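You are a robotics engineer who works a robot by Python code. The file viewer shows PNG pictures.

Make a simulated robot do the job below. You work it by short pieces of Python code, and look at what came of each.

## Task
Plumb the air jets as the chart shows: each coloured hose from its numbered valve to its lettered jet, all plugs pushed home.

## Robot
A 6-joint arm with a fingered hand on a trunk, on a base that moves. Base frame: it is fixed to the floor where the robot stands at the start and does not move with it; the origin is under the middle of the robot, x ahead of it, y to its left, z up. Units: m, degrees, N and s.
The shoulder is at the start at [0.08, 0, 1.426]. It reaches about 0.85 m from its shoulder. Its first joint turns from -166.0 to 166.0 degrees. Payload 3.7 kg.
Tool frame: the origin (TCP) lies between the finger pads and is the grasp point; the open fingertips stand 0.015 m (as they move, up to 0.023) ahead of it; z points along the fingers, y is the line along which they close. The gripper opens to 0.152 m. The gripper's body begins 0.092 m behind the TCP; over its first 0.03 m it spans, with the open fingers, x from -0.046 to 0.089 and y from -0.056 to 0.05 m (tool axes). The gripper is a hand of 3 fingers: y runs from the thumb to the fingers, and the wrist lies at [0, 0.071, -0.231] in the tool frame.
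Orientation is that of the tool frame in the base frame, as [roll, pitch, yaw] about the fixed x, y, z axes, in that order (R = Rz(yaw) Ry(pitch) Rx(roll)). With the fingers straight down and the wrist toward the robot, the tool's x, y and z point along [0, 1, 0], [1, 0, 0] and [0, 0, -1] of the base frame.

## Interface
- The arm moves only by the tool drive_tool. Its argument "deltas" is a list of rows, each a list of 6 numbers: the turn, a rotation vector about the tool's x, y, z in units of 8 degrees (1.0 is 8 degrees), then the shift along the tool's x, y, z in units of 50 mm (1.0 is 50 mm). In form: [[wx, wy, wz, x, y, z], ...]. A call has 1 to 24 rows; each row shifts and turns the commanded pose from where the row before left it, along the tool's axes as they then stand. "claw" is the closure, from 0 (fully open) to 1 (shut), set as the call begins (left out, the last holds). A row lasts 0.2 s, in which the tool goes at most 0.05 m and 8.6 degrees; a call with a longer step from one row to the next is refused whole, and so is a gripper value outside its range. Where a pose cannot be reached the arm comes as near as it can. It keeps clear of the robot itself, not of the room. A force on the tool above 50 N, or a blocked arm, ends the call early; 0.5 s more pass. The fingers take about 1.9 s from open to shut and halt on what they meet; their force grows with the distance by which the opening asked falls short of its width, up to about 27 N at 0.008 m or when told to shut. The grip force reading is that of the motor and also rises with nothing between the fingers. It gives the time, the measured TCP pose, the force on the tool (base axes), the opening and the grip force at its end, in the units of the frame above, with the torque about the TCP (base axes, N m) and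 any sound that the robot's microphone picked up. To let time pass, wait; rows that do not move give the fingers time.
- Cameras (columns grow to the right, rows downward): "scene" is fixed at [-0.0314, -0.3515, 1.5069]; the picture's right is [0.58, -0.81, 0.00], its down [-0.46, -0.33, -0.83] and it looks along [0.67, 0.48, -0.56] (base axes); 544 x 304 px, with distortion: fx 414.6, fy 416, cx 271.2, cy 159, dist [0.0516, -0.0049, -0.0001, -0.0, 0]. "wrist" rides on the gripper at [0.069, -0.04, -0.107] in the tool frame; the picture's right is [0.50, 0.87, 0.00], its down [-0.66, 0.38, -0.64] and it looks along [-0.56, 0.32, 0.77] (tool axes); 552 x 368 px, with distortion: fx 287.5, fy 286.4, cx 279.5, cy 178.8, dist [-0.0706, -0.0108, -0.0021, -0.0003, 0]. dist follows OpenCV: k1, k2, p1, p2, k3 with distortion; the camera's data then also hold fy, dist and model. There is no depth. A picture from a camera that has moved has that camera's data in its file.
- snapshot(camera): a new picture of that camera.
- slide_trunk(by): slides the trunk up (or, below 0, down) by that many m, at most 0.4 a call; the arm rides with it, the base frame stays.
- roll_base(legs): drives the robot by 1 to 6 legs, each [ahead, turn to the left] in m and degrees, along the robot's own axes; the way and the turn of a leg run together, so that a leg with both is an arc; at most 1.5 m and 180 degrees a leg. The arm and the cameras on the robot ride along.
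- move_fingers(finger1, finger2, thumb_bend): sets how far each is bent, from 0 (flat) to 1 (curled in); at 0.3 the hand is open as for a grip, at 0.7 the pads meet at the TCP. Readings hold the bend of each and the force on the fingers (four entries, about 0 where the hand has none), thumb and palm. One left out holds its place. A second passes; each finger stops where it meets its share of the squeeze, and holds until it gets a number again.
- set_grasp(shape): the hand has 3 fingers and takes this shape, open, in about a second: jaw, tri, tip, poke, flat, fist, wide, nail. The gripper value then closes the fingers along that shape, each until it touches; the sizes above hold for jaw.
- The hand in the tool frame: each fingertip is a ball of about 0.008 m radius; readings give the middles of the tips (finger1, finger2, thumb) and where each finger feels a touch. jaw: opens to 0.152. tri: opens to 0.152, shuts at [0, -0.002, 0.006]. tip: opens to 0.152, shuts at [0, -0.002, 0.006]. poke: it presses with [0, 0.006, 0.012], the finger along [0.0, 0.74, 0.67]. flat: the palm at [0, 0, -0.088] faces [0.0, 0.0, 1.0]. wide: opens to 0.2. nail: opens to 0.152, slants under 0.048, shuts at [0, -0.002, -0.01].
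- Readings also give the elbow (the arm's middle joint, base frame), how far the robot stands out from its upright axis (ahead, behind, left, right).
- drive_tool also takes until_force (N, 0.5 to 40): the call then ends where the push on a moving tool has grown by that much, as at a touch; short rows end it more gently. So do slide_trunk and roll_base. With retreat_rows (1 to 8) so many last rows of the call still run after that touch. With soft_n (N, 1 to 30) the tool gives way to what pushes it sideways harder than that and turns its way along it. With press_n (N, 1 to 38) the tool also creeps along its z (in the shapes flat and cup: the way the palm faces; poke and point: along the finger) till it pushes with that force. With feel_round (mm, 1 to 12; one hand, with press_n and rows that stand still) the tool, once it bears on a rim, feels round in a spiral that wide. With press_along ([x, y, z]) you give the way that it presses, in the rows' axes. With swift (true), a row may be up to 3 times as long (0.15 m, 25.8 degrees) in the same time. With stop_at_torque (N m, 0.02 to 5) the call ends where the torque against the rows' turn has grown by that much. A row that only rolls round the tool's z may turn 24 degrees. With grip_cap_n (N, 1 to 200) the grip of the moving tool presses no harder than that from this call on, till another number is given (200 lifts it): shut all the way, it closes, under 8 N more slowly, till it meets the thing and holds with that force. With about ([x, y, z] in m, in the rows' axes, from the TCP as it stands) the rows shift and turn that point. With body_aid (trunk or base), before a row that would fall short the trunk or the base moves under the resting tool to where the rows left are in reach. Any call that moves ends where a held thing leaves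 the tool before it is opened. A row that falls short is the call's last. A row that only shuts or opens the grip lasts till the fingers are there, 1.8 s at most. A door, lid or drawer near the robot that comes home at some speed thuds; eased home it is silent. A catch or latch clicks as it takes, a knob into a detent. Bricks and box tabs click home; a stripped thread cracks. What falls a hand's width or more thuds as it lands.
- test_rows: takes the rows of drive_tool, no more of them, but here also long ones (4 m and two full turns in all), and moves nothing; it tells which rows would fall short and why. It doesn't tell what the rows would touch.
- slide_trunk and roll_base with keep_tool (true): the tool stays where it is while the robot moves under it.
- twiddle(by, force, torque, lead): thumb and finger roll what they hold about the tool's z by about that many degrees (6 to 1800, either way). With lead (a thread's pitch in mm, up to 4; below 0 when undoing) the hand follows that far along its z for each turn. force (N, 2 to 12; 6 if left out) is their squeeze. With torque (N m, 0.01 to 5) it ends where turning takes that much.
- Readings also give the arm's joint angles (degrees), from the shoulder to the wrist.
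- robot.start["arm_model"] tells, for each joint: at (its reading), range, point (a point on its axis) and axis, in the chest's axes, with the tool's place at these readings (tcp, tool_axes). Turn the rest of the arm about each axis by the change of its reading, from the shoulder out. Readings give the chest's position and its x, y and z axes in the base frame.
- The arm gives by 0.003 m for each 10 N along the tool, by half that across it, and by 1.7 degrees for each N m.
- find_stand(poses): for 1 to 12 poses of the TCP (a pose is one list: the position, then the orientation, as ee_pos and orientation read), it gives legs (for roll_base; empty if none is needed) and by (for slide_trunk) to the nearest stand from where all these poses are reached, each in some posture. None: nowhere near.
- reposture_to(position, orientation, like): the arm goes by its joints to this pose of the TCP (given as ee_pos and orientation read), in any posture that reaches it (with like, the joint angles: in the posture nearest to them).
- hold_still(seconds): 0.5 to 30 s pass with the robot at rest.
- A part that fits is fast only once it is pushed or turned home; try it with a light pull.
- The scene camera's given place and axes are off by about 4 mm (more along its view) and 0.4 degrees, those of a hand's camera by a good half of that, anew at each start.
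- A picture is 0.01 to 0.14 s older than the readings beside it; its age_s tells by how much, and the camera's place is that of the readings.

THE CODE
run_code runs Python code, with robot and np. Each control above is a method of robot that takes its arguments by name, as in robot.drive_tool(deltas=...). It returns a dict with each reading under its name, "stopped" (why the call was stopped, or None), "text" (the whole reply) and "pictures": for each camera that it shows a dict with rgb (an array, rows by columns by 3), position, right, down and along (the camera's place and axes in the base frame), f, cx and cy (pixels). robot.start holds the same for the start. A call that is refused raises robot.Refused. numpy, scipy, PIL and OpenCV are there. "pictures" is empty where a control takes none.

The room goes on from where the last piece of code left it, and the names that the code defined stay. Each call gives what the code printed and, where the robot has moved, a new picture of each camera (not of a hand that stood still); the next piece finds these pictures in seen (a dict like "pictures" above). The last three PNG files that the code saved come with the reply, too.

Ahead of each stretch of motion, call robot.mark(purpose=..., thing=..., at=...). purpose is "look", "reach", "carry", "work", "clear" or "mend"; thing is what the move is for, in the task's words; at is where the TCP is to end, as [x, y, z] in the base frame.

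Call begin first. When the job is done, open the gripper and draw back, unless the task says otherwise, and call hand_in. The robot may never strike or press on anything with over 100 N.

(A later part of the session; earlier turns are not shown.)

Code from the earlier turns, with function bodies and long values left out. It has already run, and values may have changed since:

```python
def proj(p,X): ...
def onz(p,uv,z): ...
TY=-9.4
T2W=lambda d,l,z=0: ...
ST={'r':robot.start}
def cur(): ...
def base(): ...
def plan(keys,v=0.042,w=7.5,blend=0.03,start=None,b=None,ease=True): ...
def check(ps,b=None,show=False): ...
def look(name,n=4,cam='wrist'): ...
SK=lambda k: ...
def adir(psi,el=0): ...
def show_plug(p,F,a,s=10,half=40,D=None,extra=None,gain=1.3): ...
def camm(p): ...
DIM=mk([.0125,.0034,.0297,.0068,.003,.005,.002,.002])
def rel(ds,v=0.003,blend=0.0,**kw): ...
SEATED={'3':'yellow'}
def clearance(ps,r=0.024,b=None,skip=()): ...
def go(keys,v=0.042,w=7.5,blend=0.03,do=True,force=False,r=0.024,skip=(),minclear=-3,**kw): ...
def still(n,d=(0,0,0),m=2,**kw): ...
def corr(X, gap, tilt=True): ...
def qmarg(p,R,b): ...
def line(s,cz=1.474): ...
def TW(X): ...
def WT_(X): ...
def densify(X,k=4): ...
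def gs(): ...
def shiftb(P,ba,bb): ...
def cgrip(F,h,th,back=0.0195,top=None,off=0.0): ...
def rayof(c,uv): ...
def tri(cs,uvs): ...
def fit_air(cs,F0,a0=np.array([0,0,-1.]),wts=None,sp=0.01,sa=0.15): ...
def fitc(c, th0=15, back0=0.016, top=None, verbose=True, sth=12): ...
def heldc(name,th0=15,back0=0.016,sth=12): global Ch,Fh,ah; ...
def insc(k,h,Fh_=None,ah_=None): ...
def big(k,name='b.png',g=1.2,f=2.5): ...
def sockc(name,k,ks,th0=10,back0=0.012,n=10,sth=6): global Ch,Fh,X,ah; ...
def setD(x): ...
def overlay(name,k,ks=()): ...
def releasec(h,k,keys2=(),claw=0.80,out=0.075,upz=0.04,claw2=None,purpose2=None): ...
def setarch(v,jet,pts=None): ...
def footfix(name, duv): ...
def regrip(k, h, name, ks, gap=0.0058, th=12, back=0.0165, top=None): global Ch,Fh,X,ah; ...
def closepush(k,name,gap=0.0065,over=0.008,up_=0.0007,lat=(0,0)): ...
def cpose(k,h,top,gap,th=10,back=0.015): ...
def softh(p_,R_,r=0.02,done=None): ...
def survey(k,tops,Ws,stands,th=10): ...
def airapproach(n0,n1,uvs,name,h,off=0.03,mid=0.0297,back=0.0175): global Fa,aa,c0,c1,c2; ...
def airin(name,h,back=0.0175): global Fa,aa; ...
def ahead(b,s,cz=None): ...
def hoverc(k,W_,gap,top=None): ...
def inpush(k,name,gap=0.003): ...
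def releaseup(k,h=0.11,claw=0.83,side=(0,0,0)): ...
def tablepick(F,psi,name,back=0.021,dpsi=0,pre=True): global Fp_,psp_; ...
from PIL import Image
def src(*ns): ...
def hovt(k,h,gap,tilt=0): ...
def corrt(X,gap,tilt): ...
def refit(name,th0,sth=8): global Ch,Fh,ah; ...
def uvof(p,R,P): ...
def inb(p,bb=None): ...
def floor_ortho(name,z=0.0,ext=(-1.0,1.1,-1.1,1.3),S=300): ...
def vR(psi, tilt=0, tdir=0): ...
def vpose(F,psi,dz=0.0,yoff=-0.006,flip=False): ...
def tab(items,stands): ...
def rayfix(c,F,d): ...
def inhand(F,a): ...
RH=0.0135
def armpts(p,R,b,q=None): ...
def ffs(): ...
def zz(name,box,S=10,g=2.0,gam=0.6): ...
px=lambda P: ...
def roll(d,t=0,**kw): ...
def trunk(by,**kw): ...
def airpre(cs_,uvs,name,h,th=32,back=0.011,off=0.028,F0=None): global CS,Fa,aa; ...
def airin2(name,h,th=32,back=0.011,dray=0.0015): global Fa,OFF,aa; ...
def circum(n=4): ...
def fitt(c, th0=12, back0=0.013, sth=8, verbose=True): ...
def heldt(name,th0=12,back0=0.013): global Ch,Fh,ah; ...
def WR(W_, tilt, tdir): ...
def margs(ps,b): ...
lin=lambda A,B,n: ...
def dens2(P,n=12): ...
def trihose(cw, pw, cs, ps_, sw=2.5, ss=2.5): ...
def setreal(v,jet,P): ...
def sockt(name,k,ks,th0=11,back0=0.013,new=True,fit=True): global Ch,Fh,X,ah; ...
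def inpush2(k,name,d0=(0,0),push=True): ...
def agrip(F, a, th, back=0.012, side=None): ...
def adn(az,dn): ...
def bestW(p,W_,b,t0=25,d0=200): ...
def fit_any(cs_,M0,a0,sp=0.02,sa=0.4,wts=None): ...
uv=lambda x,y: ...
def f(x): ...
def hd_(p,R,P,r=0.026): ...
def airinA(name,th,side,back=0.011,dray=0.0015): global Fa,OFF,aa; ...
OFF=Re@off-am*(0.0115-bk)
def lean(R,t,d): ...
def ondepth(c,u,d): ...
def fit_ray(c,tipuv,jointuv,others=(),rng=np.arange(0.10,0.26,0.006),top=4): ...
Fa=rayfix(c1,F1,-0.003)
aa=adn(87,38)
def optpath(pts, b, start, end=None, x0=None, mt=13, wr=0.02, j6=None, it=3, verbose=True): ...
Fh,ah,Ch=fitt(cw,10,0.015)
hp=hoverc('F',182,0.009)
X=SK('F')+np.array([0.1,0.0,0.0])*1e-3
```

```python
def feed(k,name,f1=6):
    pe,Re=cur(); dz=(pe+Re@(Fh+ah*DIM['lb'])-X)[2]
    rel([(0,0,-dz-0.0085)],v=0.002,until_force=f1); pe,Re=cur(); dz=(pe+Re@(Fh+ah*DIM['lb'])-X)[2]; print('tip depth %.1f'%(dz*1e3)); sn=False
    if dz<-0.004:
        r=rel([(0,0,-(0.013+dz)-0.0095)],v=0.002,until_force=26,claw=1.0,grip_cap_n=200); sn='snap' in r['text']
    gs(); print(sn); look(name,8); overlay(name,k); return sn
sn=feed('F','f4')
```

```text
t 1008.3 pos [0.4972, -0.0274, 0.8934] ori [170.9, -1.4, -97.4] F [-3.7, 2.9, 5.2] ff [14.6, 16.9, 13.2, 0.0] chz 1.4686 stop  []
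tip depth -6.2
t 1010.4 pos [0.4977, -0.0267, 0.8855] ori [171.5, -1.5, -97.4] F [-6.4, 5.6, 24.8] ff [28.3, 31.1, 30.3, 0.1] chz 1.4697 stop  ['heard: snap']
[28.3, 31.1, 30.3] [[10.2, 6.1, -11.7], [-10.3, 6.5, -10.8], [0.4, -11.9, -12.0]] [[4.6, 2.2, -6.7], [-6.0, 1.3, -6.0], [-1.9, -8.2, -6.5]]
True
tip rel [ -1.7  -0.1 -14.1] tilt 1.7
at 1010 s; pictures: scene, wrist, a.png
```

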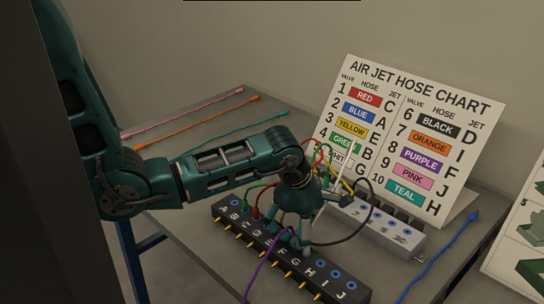

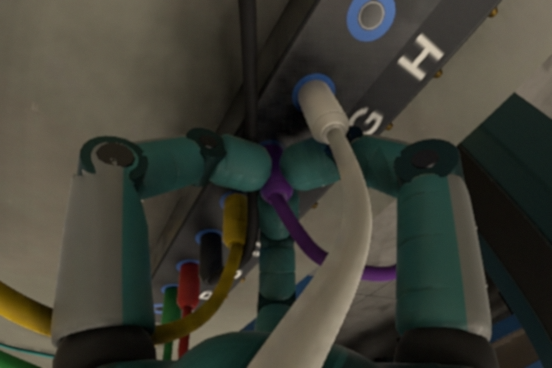

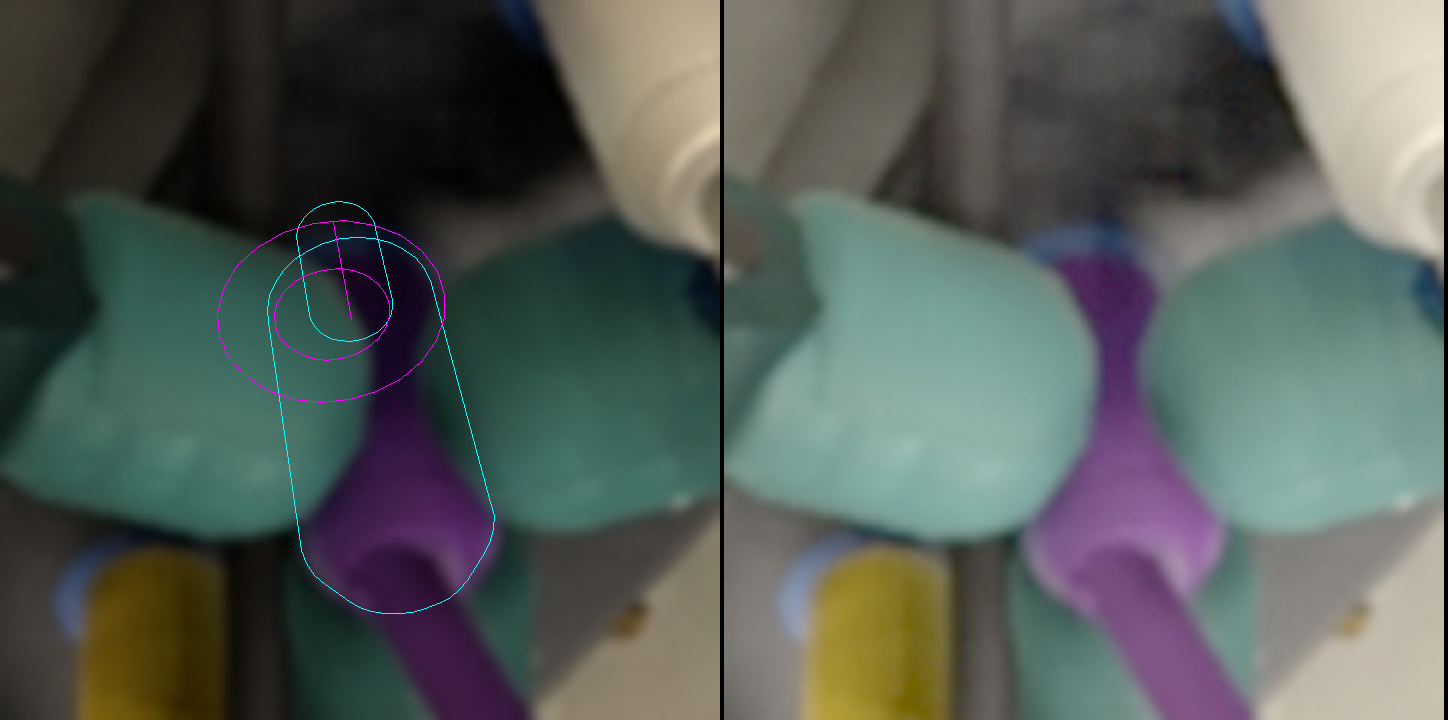

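```python
SEATED['F']='purple'
robot.mark(purpose='clear',thing='purple plug in jet F',at=[float(x) for x in T2W(0.42,0.055,1.01)])
still(2,(0,0,0.006)); still(5,(0,0,0.010),m=5,claw=0.81); rel([(0,0,0.03)],v=0.006,until_force=4,claw=0.70); gs()
look('w2',6); look('s2',6,cam='scene'); big('w2','a.png'); Image.fromarray(zz('s2',(220,130,400,300),6,1.2,0.9)).save('b.png')
```

```text
t 1010.9 pos [0.4976, -0.0267, 0.8857] ori [171.1, -1.3, -97.4] F [-4.3, 5.3, 11.9] ff [26.6, 28.9, 27.5, 0.0] chz 1.4694 stop  []
t 1012.4 pos [0.4945, -0.0283, 0.891] ori [170.9, -1.5, -97.3] F [-1.1, 0.7, 0.7] ff [0.0, 0.0, 0.1, 0.1] chz 1.468 stop  []
t 1014.1 pos [0.497, -0.0277, 0.9187] ori [170.9, -1.5, -97.3] F [-1.1, 0.2, 0.3] ff [0.0, 0.0, 0.0, 0.1] chz 1.468 stop  []
[0.0, 0.0, 0.0] [[26.4, 15.5, -9.6], [-27.2, 14.9, -10.1], [-0.3, -30.7, -10.1]] []
at 1014 s; pictures: scene, wrist, a.png, b.png
```

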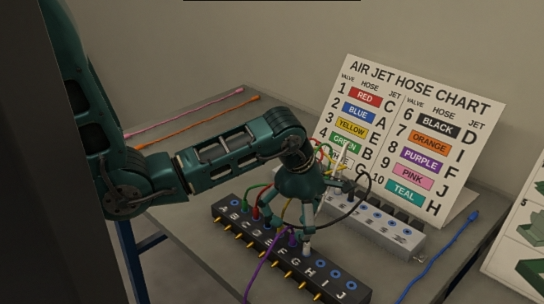

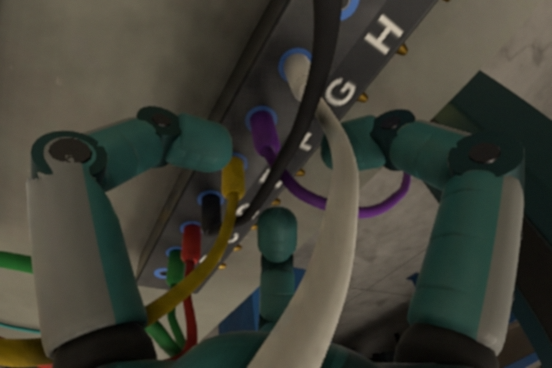

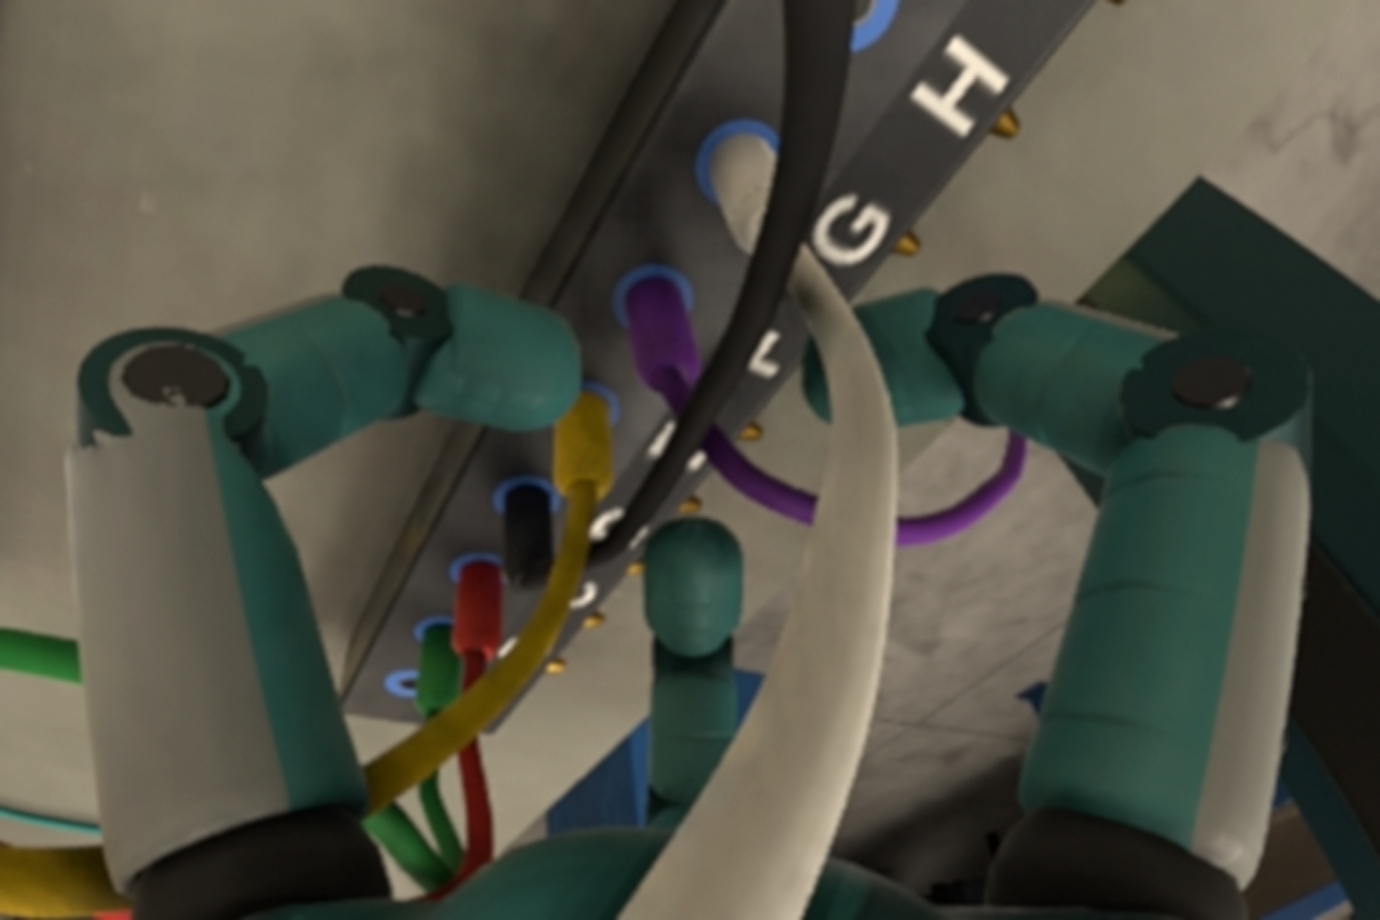

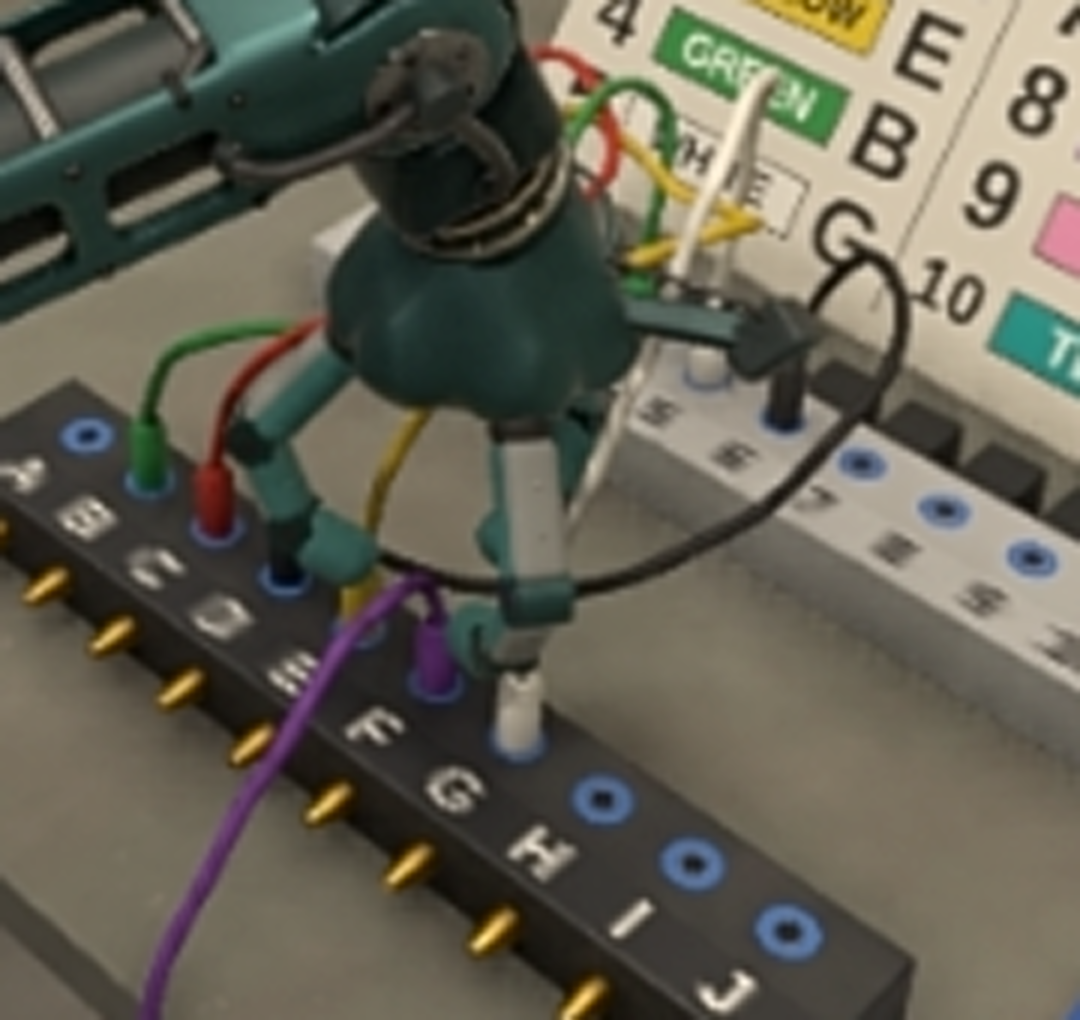

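```python
p,R=ST['cmd']; b0=base(); b1=ahead(b0,-0.255)
k=[(p+[0,0,0.045],R),(T2W(0.44,0.06,0.985),R)]
ps=go(k,r=0.03,do=False,blend=0.02,v=0.015); print([int(qmarg(p_,R_,b0)[0]) for p_,R_ in ps])
rel([(0,0,0.03)],v=0.008,until_force=4); go(k,r=0.03,blend=0.02,v=0.025); gs()
look('w2',6); look('s2',6,cam='scene'); big('w2','a.png'); Image.fromarray(zz('s2',(220,130,400,300),6,1.2,0.9)).save('b.png')
```

```text
rows 8 margin 15 maxstep 3 minJ6 76 end [ 71.  -4. 123.  13. -91. 156.] | every row is in reach | {'plugs': (29, 'th')}
[16, 16, 15, 15, 14, 15, 15, 16, 16]
t 1015.7 pos [0.4974, -0.0271, 0.9503] ori [170.8, -1.5, -97.3] F [-0.6, 0.6, 0.2] ff [0.0, 0.0, 0.0, 0.0] chz 1.468 stop  []
rows 5 margin 15 maxstep 4 minJ6 82 end [ 71.  -4. 123.  13. -91. 156.] | every row is in reach | {}
t 1017.0 pos [0.447, -0.0123, 0.9854] ori [170.9, -1.5, -97.3] F [-0.4, -0.7, -0.2] ff [0.1, 0.1, 0.0, 0.1] chz 1.468 stop  []
[0.1, 0.1, 0.0] [[26.4, 15.5, -9.6], [-27.2, 14.9, -10.1], [-0.3, -30.7, -10.1]] []
at 1017 s; pictures: scene, wrist, a.png, b.png
```

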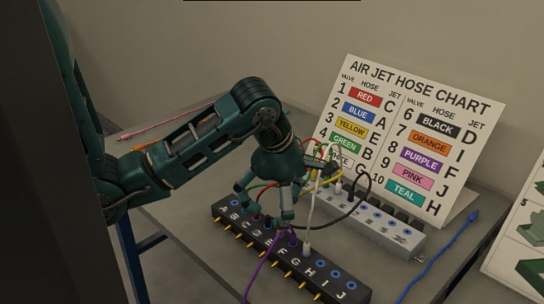

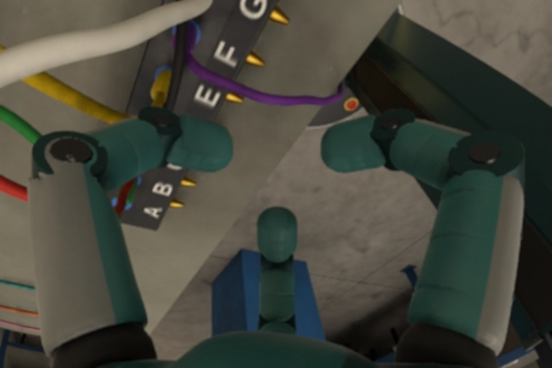

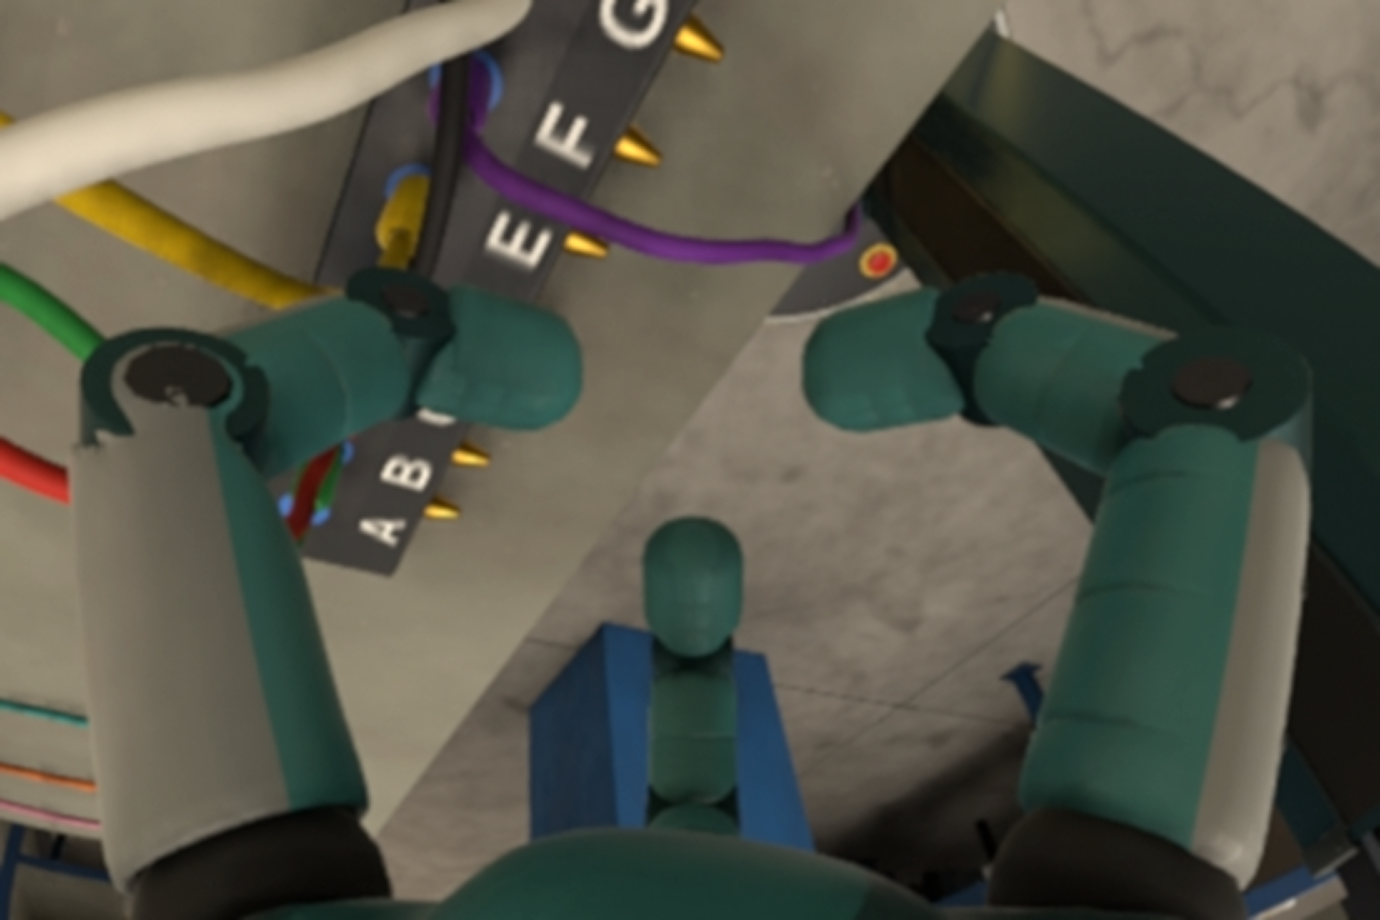

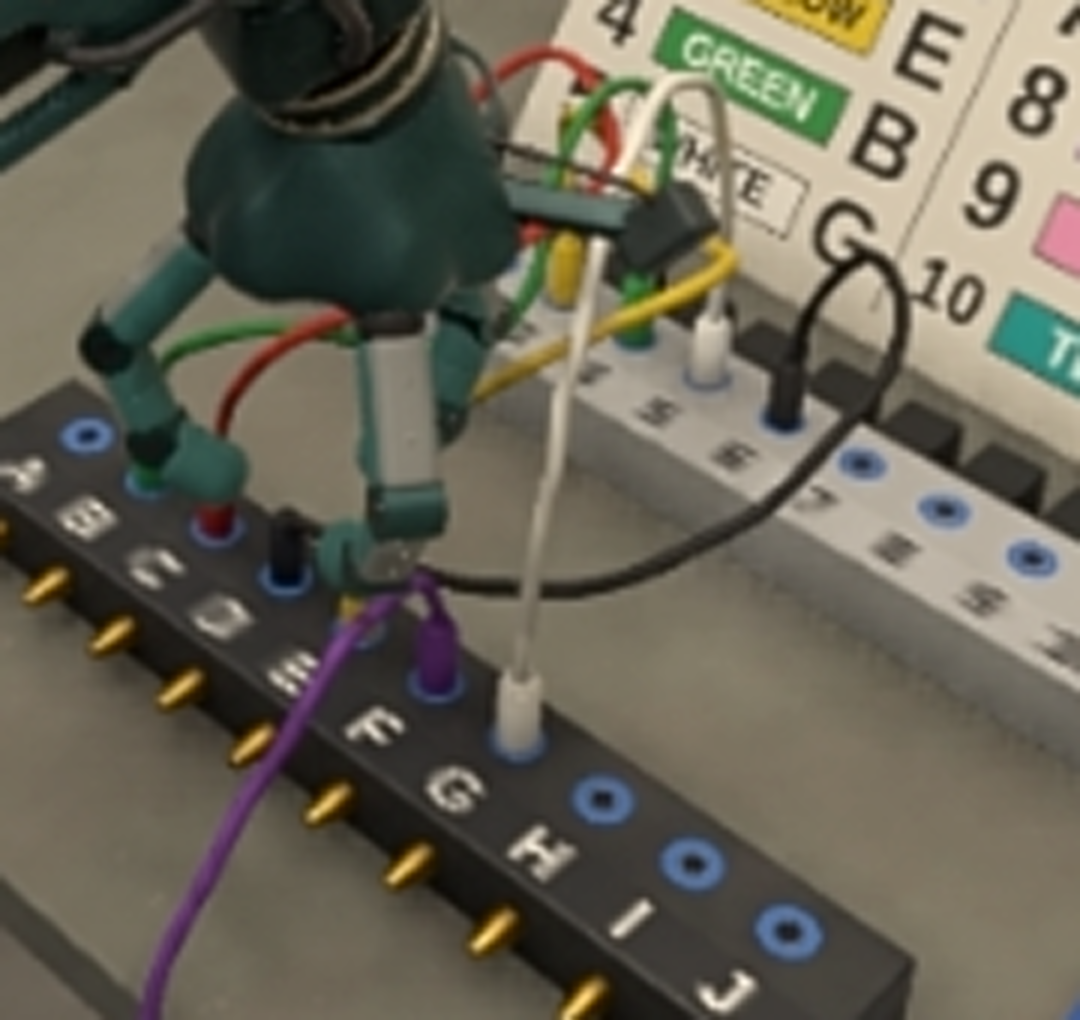

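```python
b0=base(); b1=ahead(b0,-0.255); st=shiftb(ST['cmd'],b0,b1)
F0=T2W(0.30,0.065,0.545); pk=cgrip(F0,150,28,0.012); pre=(pk[0]+adir(150+TY)*0.075+[0,0,0.25],pk[1]); print(np.round(WT_(pre[0]),3),np.round(WT_(st[0]),3))
keys=optpath([(0.235,-0.04,0.94),(0.22,0.05,0.87)],b1,st,pre,[(235,-8,5),(285,-16,10)],j6=1)
ps=plan(keys,start=st,b=b1,blend=0.08,w=8.3); print(check(ps,b1)); print([int(qmarg(p,R,b1)[0]) for p,R in ps]); print(clearance(ps,0.026,b1))
HP=TW(densify(np.array([(0.49,0.056,0.93),(0.42,0.06,0.89),(0.345,0.065,0.84),(0.31,0.065,0.76),(0.30,0.065,0.55)]),8)); print([hd_(p,R,HP)[0] for p,R in ps])
```

```text
[0.237 0.101 0.804] [ 0.26  -0.121  0.985]
[[233.0, 9.0, 8.0], [279.0, 9.0, 21.0]]
rows 20 margin 13 maxstep 6 minJ6 85 end [ 13.  -7.  86.  11. -85.  61.]
[16, 16, 16, 15, 14, 14, 13, 13, 12, 12, 13, 13, 13, 14, 15, 13, 12, 11, 10, 10, 9]
{}
[223, 213, 195, 179, 164, 152, 142, 132, 122, 116, 106, 100, 87, 73, 66, 64, 66, 68, 73, 80, 82]
at 1017 s; pictures: none, as the robot has not moved
```

```python
robot.mark(purpose='reach',thing='purple hose, free plug',at=[float(x) for x in pk[0]])
roll(-0.255); go(keys,r=0.026,blend=0.08,w=8.3,claw=0.78)
c0=camm(look('q0',8)); big('q0','a.png',g=1.6); print(proj(c0,F0)*2.5)
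```

```text
t 1018.7 pos [0.2369, -0.1624, 0.9861] ori [171.0, -1.2, -97.3] F [-0.1, 0.6, -1.3] ff [0.0, 0.0, 0.0, 0.1] chz 1.4698 stop  []
rows 20 margin 14 maxstep 6 minJ6 84 end [ 13.  -6.  85.  11. -84.  61.] | every row is in reach | {}
t 1023.2 pos [0.254, 0.0623, 0.8023] ori [151.7, 0.3, 50.8] F [0.0, -0.1, 0.6] ff [0.0, 0.0, 0.1, 0.1] chz 1.4694 stop  []
[576.8344  18.4041]
at 1023 s; pictures: scene, wrist, a.png
```

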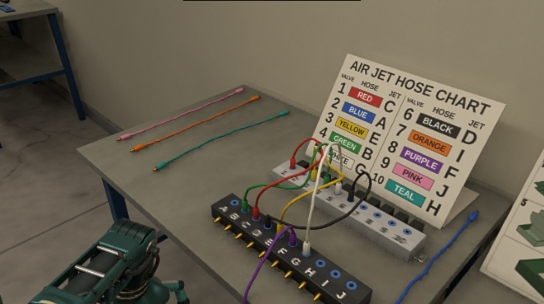

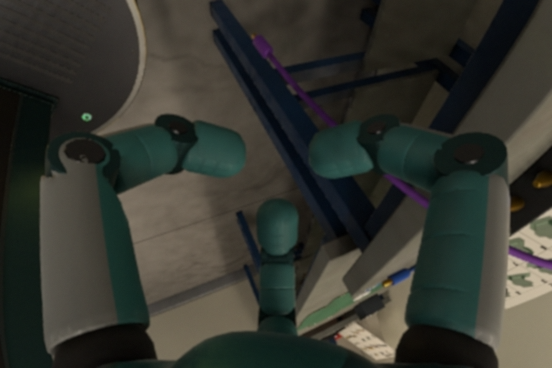

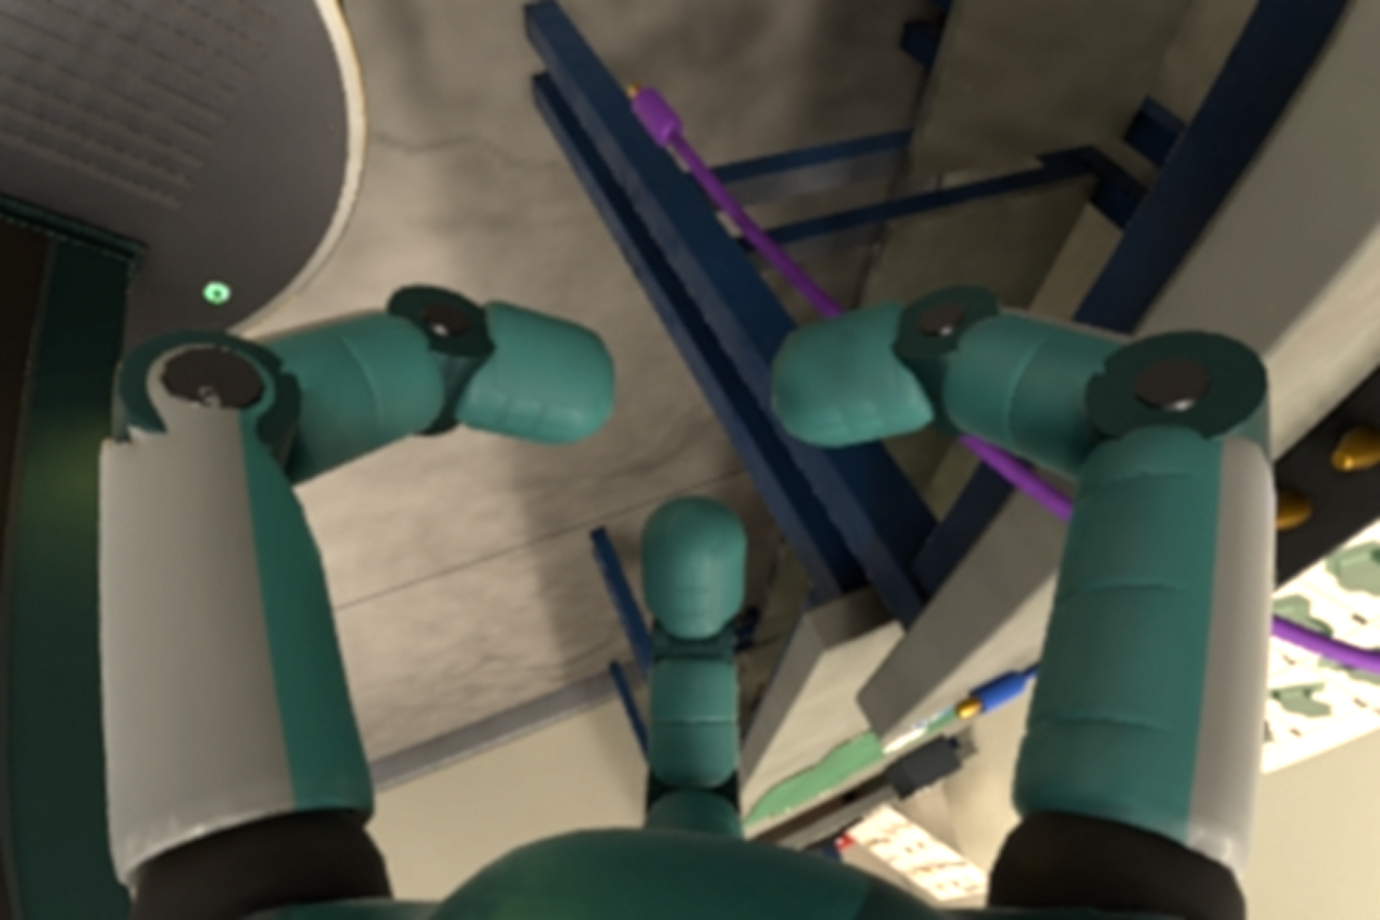

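```python
for z in (0.58,0.6,0.62,0.64,0.66):
    M=onz(c0,uv(672,135),z); d=M-c0['position']; u=np.cross(d,[0,0,1]); u/=np.linalg.norm(u)
    print(z,np.round(WT_(M),3),'width px',np.round(np.linalg.norm(proj(c0,M+u*0.007)-proj(c0,M-u*0.007))*2.5,1),'tip ->',np.round(proj(c0,M-[0,0,0.0437])*2.5))
F1,a1=fit_ray(c0,uv(633,92),uv(672,135),rng=np.arange(0.22,0.40,0.01)); Image.fromarray(show_plug(c0,F1,a1,s=8,half=30,gain=2)).save('a.png')
```

```text
0.58 [0.333 0.02  0.58 ] width px 29.4 tip -> [639.  92.]
0.6 [0.324 0.033 0.6  ] width px 31.5 tip -> [636.  89.]
0.62 [0.316 0.046 0.62 ] width px 34.0 tip -> [634.  86.]
0.64 [0.307 0.058 0.64 ] width px 36.8 tip -> [631.  82.]
0.66 [0.298 0.071 0.66 ] width px 40.2 tip -> [628.  77.]
F [0.3033 0.0628 0.6255] az 122 dn -31 sc [np.float64(1.77)]
F [0.3063 0.0587 0.618 ] az 122 dn -31 sc [np.float64(1.78)]
F [0.3003 0.0672 0.633 ] az 123 dn -32 sc [np.float64(1.76)]
F [0.3095 0.054  0.6096] az 122 dn -30 sc [np.float64(1.78)]
at 1023 s; pictures: a.png
```

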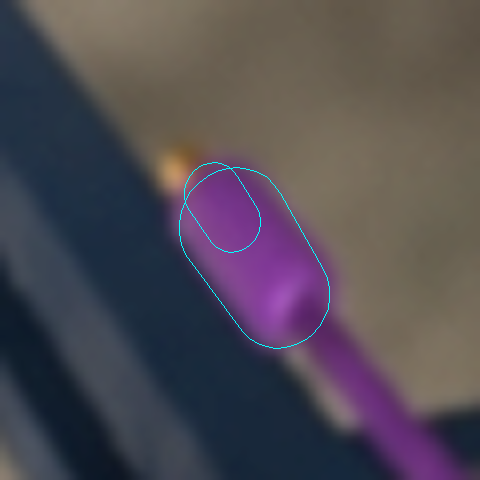

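```python
trunk(-0.215); c1=camm(look('q1',8)); big('q1','a.png',g=1.8); print(proj(c1,T2W(0.313,0.05,0.625))*2.5)
```

```text
t 1026.2 pos [0.2549, 0.0621, 0.5875] ori [151.9, 0.2, 50.6] F [0.1, 0.0, 0.7] ff [0.0, 0.0, 0.0, 0.0] chz 1.2567 stop  []
[996.6798 572.3812]
at 1026 s; pictures: scene, wrist, a.png
```

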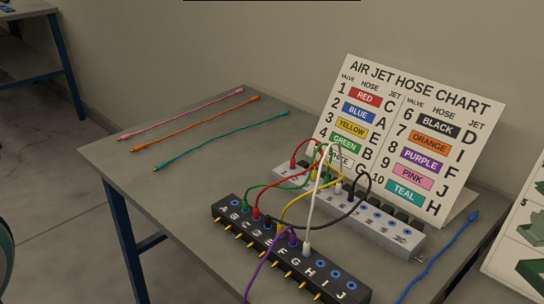

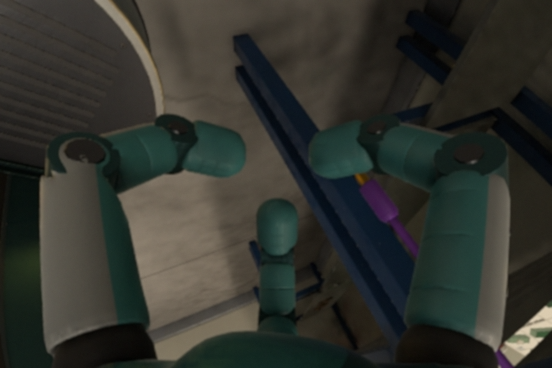

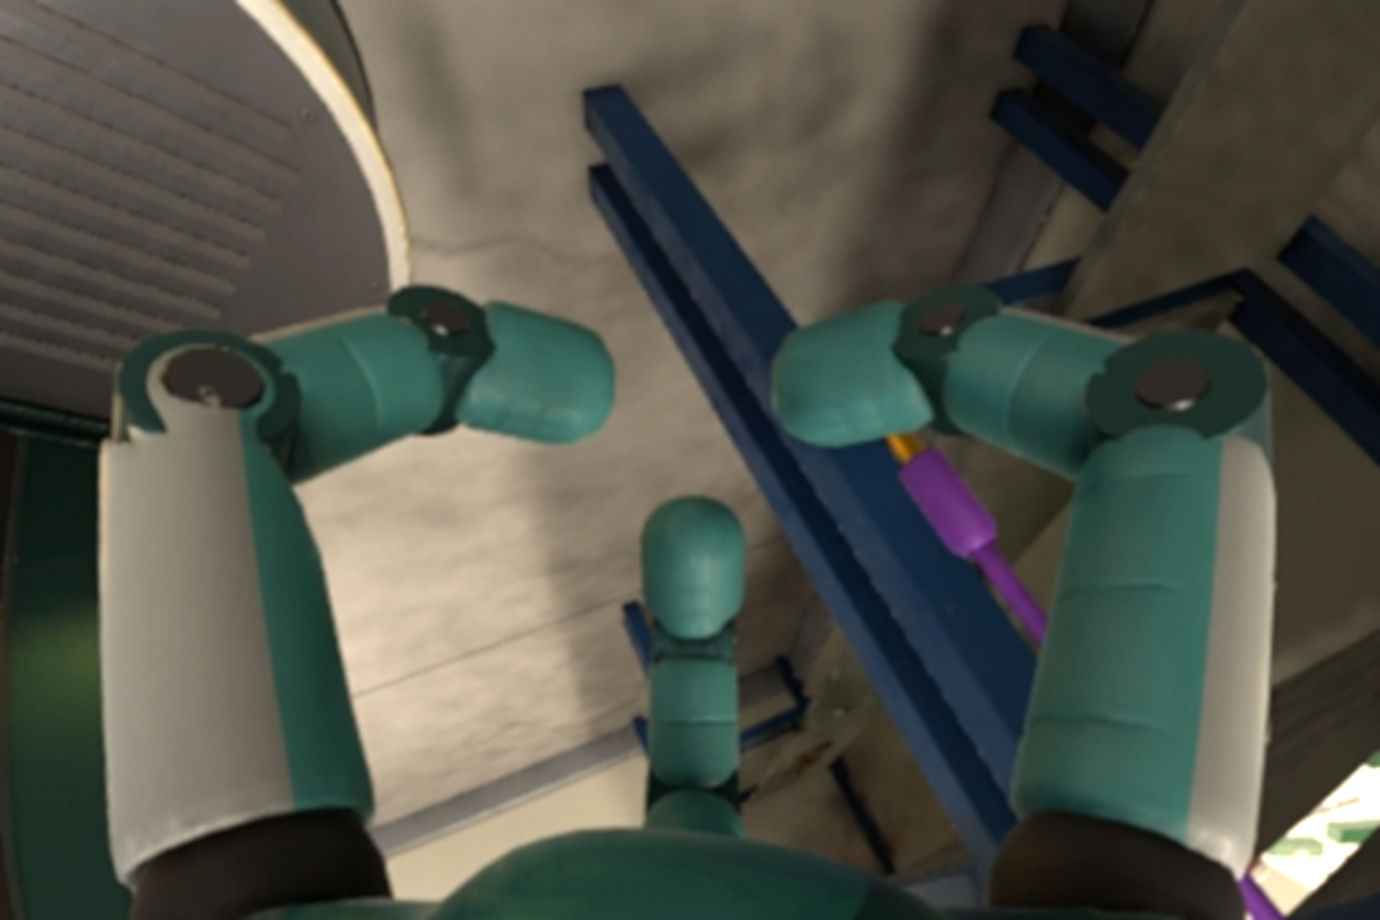

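```python
airpre([c0,c1],[uv(672,135),uv(980,548)],'q2',150,th=30,back=0.012)
```

```text
tri [0.3179 0.0427 0.6151] [array([ 0.2, -0.1]), array([-0.3,  0.2])]
F [0.3171 0.0429 0.5845] axis [-0.01 -0.01 -1.  ] sc [np.float64(1.61), np.float64(2.1)]
19 {'table': (21, 'wrist')}
rows 5 margin 29 maxstep 4 minJ6 84 end [ 26.  -3.  81.   8. -85.  48.] | every row is in reach | {}
t 1027.6 pos [0.2988, 0.0062, 0.591] ori [150.2, 0.1, 50.6] F [-0.1, -0.4, -0.2] ff [0.0, 0.0, 0.0, 0.1] chz 1.2567 stop  []
F [0.3181 0.042  0.5825] axis [-0.04  0.06 -1.  ] sc [np.float64(1.99)]
F [0.3177 0.0425 0.5836] axis [-0.02  0.02 -1.  ] sc [np.float64(1.56), np.float64(2.09), np.float64(1.95)]
at 1028 s; pictures: scene, wrist, a.png
```

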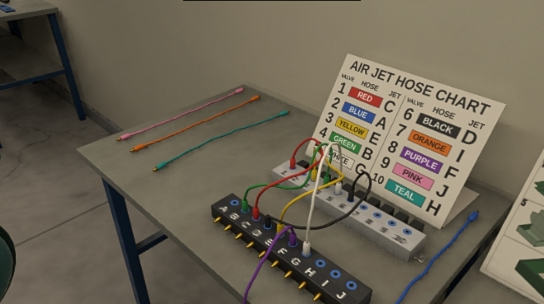

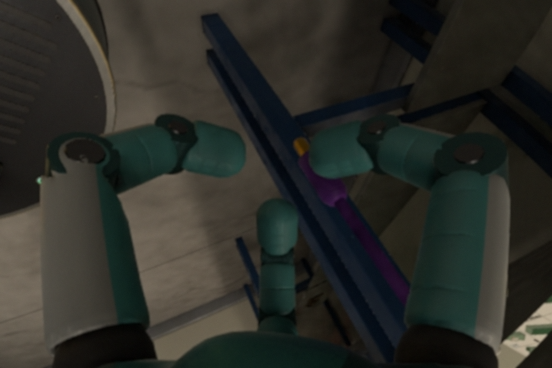

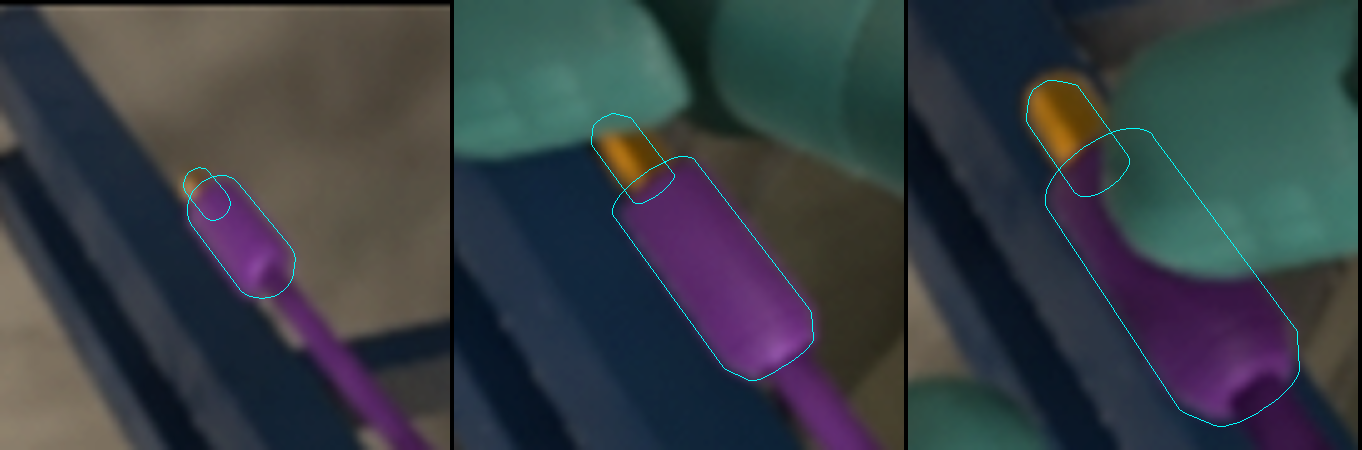

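```python
Fm_,am_=Fa.copy(),aa.copy(); airin2('q3',150,th=32,back=0.012); inhand(Fm_,am_)
```

```text
rows 4 margin 30 maxstep 1 minJ6 83 end [ 30.  -0.  78.   6. -83.  45.] | every row is in reach | {'table': (27, 'wrist')}
t 1028.8 pos [0.3221, -0.0118, 0.5907] ori [148.2, 0.1, 50.7] F [0.2, -0.1, -0.3] ff [0.1, 0.0, 0.0, 0.0] chz 1.2567 stop  []
F [0.3183 0.0432 0.5837] axis [-0.    0.01 -1.  ] sc [np.float64(1.98)]
back 10.9 off [0.3 1.1 0.7] [ 0.01 -0.53  0.85]
to move [ 1.2 -0.3  1. ]
back 10.3 off [0.3 0.3 0.2] [ 0.   -0.55  0.83]
at 1029 s; pictures: scene, wrist, a.png
```

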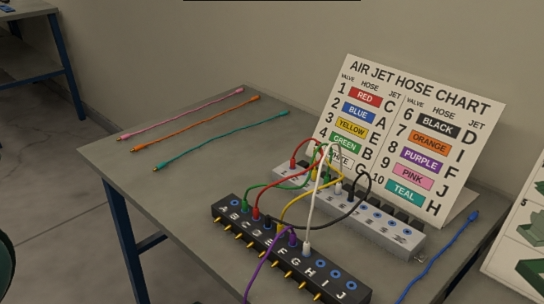

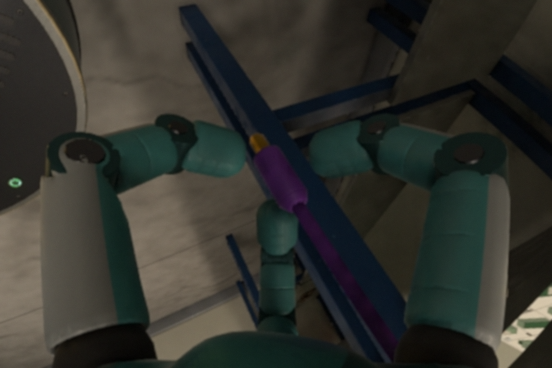

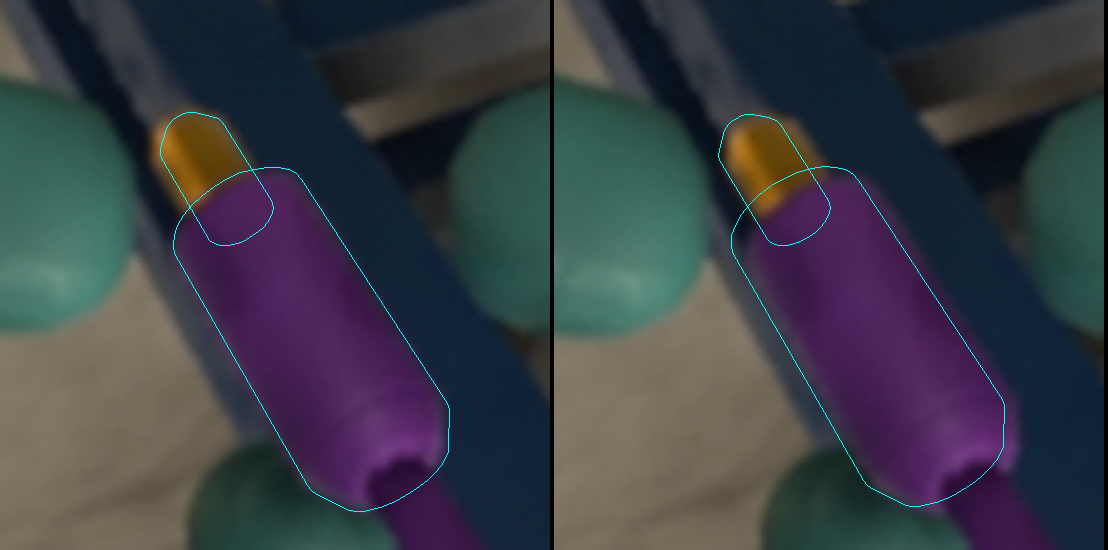

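```python
still(7,OFF*[0.7,0.7,0]+[0,0,0.004],claw=1.0,grip_cap_n=10); gs(); heldt('q4')
b0=base()
for W_ in (120,140,100):
    hp=hoverc('8',W_,-0.013); print(W_,clearance([hp],RH,line(-0.05)),softh(*hp,RH))
    print([(round(ds,2),[int(qmarg(*hoverc('8',W_,g),ahead(b0,ds,1.474))[0]) for g in (-0.013,0.08,0.16)]) for ds in (0.28,0.33,0.38,0.42)])
```

```text
t 1030.4 pos [0.3231, -0.0111, 0.597] ori [148.2, 0.0, 50.7] F [-1.1, 0.2, 0.6] ff [7.8, 7.6, 4.0, 0.0] chz 1.2567 stop  ['mean force: [0.14, 0.31, 0.09]']
[7.8, 7.6, 4.0] [[12.8, 7.5, -10.6], [-11.6, 7.1, -11.1], [0.3, -11.8, -11.2]] [[7.1, 6.0, -11.1], [-6.1, 5.0, -11.4], [1.1, -4.9, -4.5]]
centre [ 0.7  2.4 -9. ] back 17.0 theta 15.0 ntilt 1.5 off 0.3 0.7 sc 1.77 tip [ 2.  -6.  24.9]
120 {'valves': (9, 'th'), 'plugs': (36, 'f2')} 
[(0.28, [-99, 24, 28]), (0.33, [-99, 26, 22]), (0.38, [-99, 20, 17]), (0.42, [-99, 15, 13])]
140 {'valves': (9, 'th'), 'plugs': (26, 'f2')} 
[(0.28, [-99, 11, 9]), (0.33, [-99, 4, 3]), (0.38, [-99, -1, -1]), (0.42, [-99, -5, -5])]
100 {'valves': (9, 'th')} 
[(0.28, [-99, 23, 26]), (0.33, [-99, 35, 24]), (0.38, [-99, 38, 23]), (0.42, [-99, 36, 23])]
at 1030 s; pictures: scene, wrist, a.png
```

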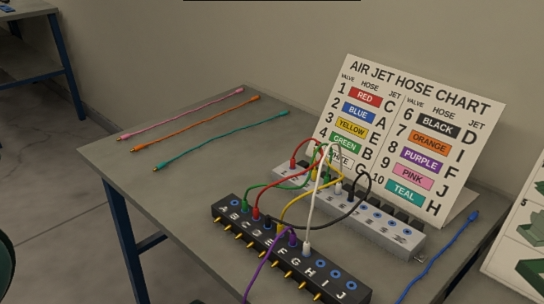

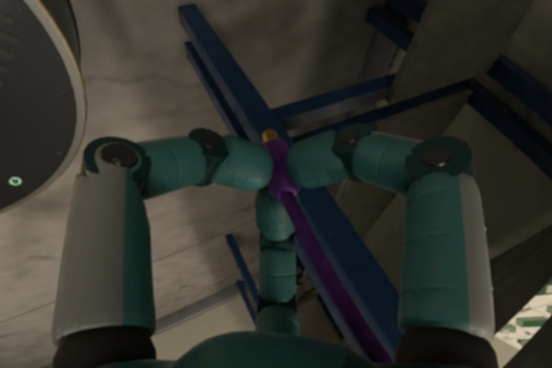

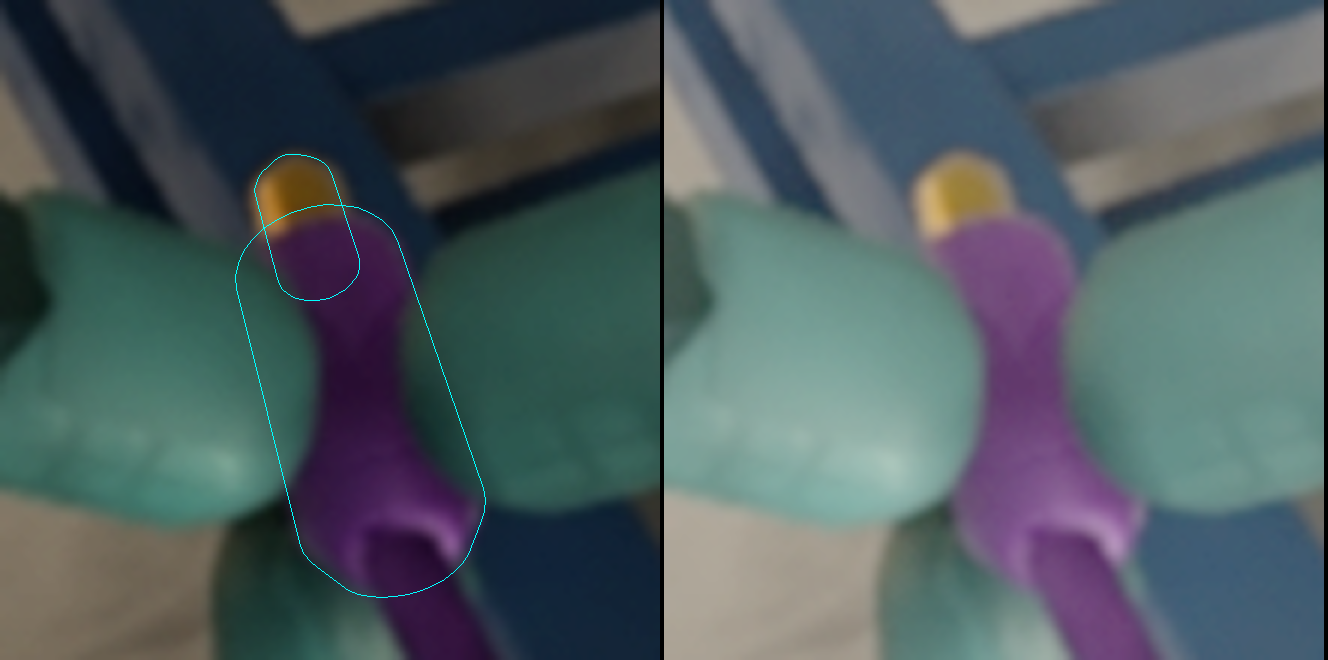

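```python
still(3,claw=0.83); still(2,(0,0,-0.0045)); still(6,claw=1.0,grip_cap_n=10); gs(); heldt('q5')
```

```text
t 1032.0 pos [0.323, -0.0111, 0.597] ori [148.2, 0.1, 50.7] F [0.5, 0.3, -0.7] ff [0.0, 0.0, 0.1, 0.1] chz 1.2567 stop  ['mean force: [0.03, 0.01, -0.11]']
t 1032.7 pos [0.3215, -0.0111, 0.5903] ori [148.2, 0.1, 50.7] F [0.5, -0.5, -0.4] ff [0.0, 0.0, 0.0, 0.1] chz 1.2567 stop  []
t 1034.5 pos [0.3217, -0.011, 0.5906] ori [148.2, 0.1, 50.7] F [-0.5, 0.2, -0.5] ff [8.0, 8.2, 4.6, 0.0] chz 1.2567 stop  ['mean force: [-0.05, -0.03, 0.04]']
[8.0, 8.2, 4.6] [[11.2, 5.9, -10.7], [-12.2, 7.4, -10.7], [0.1, -12.1, -11.0]] [[5.9, 4.5, -11.8], [-6.7, 5.2, -11.3], [0.5, -5.8, -6.9]]
centre [ 0.1  1.9 -9.5] back 12.6 theta 13.1 ntilt -1.4 off -0.0 0.1 sc 1.81 tip [-0.7 -5.1 20.8]
at 1035 s; pictures: scene, wrist, a.png
```

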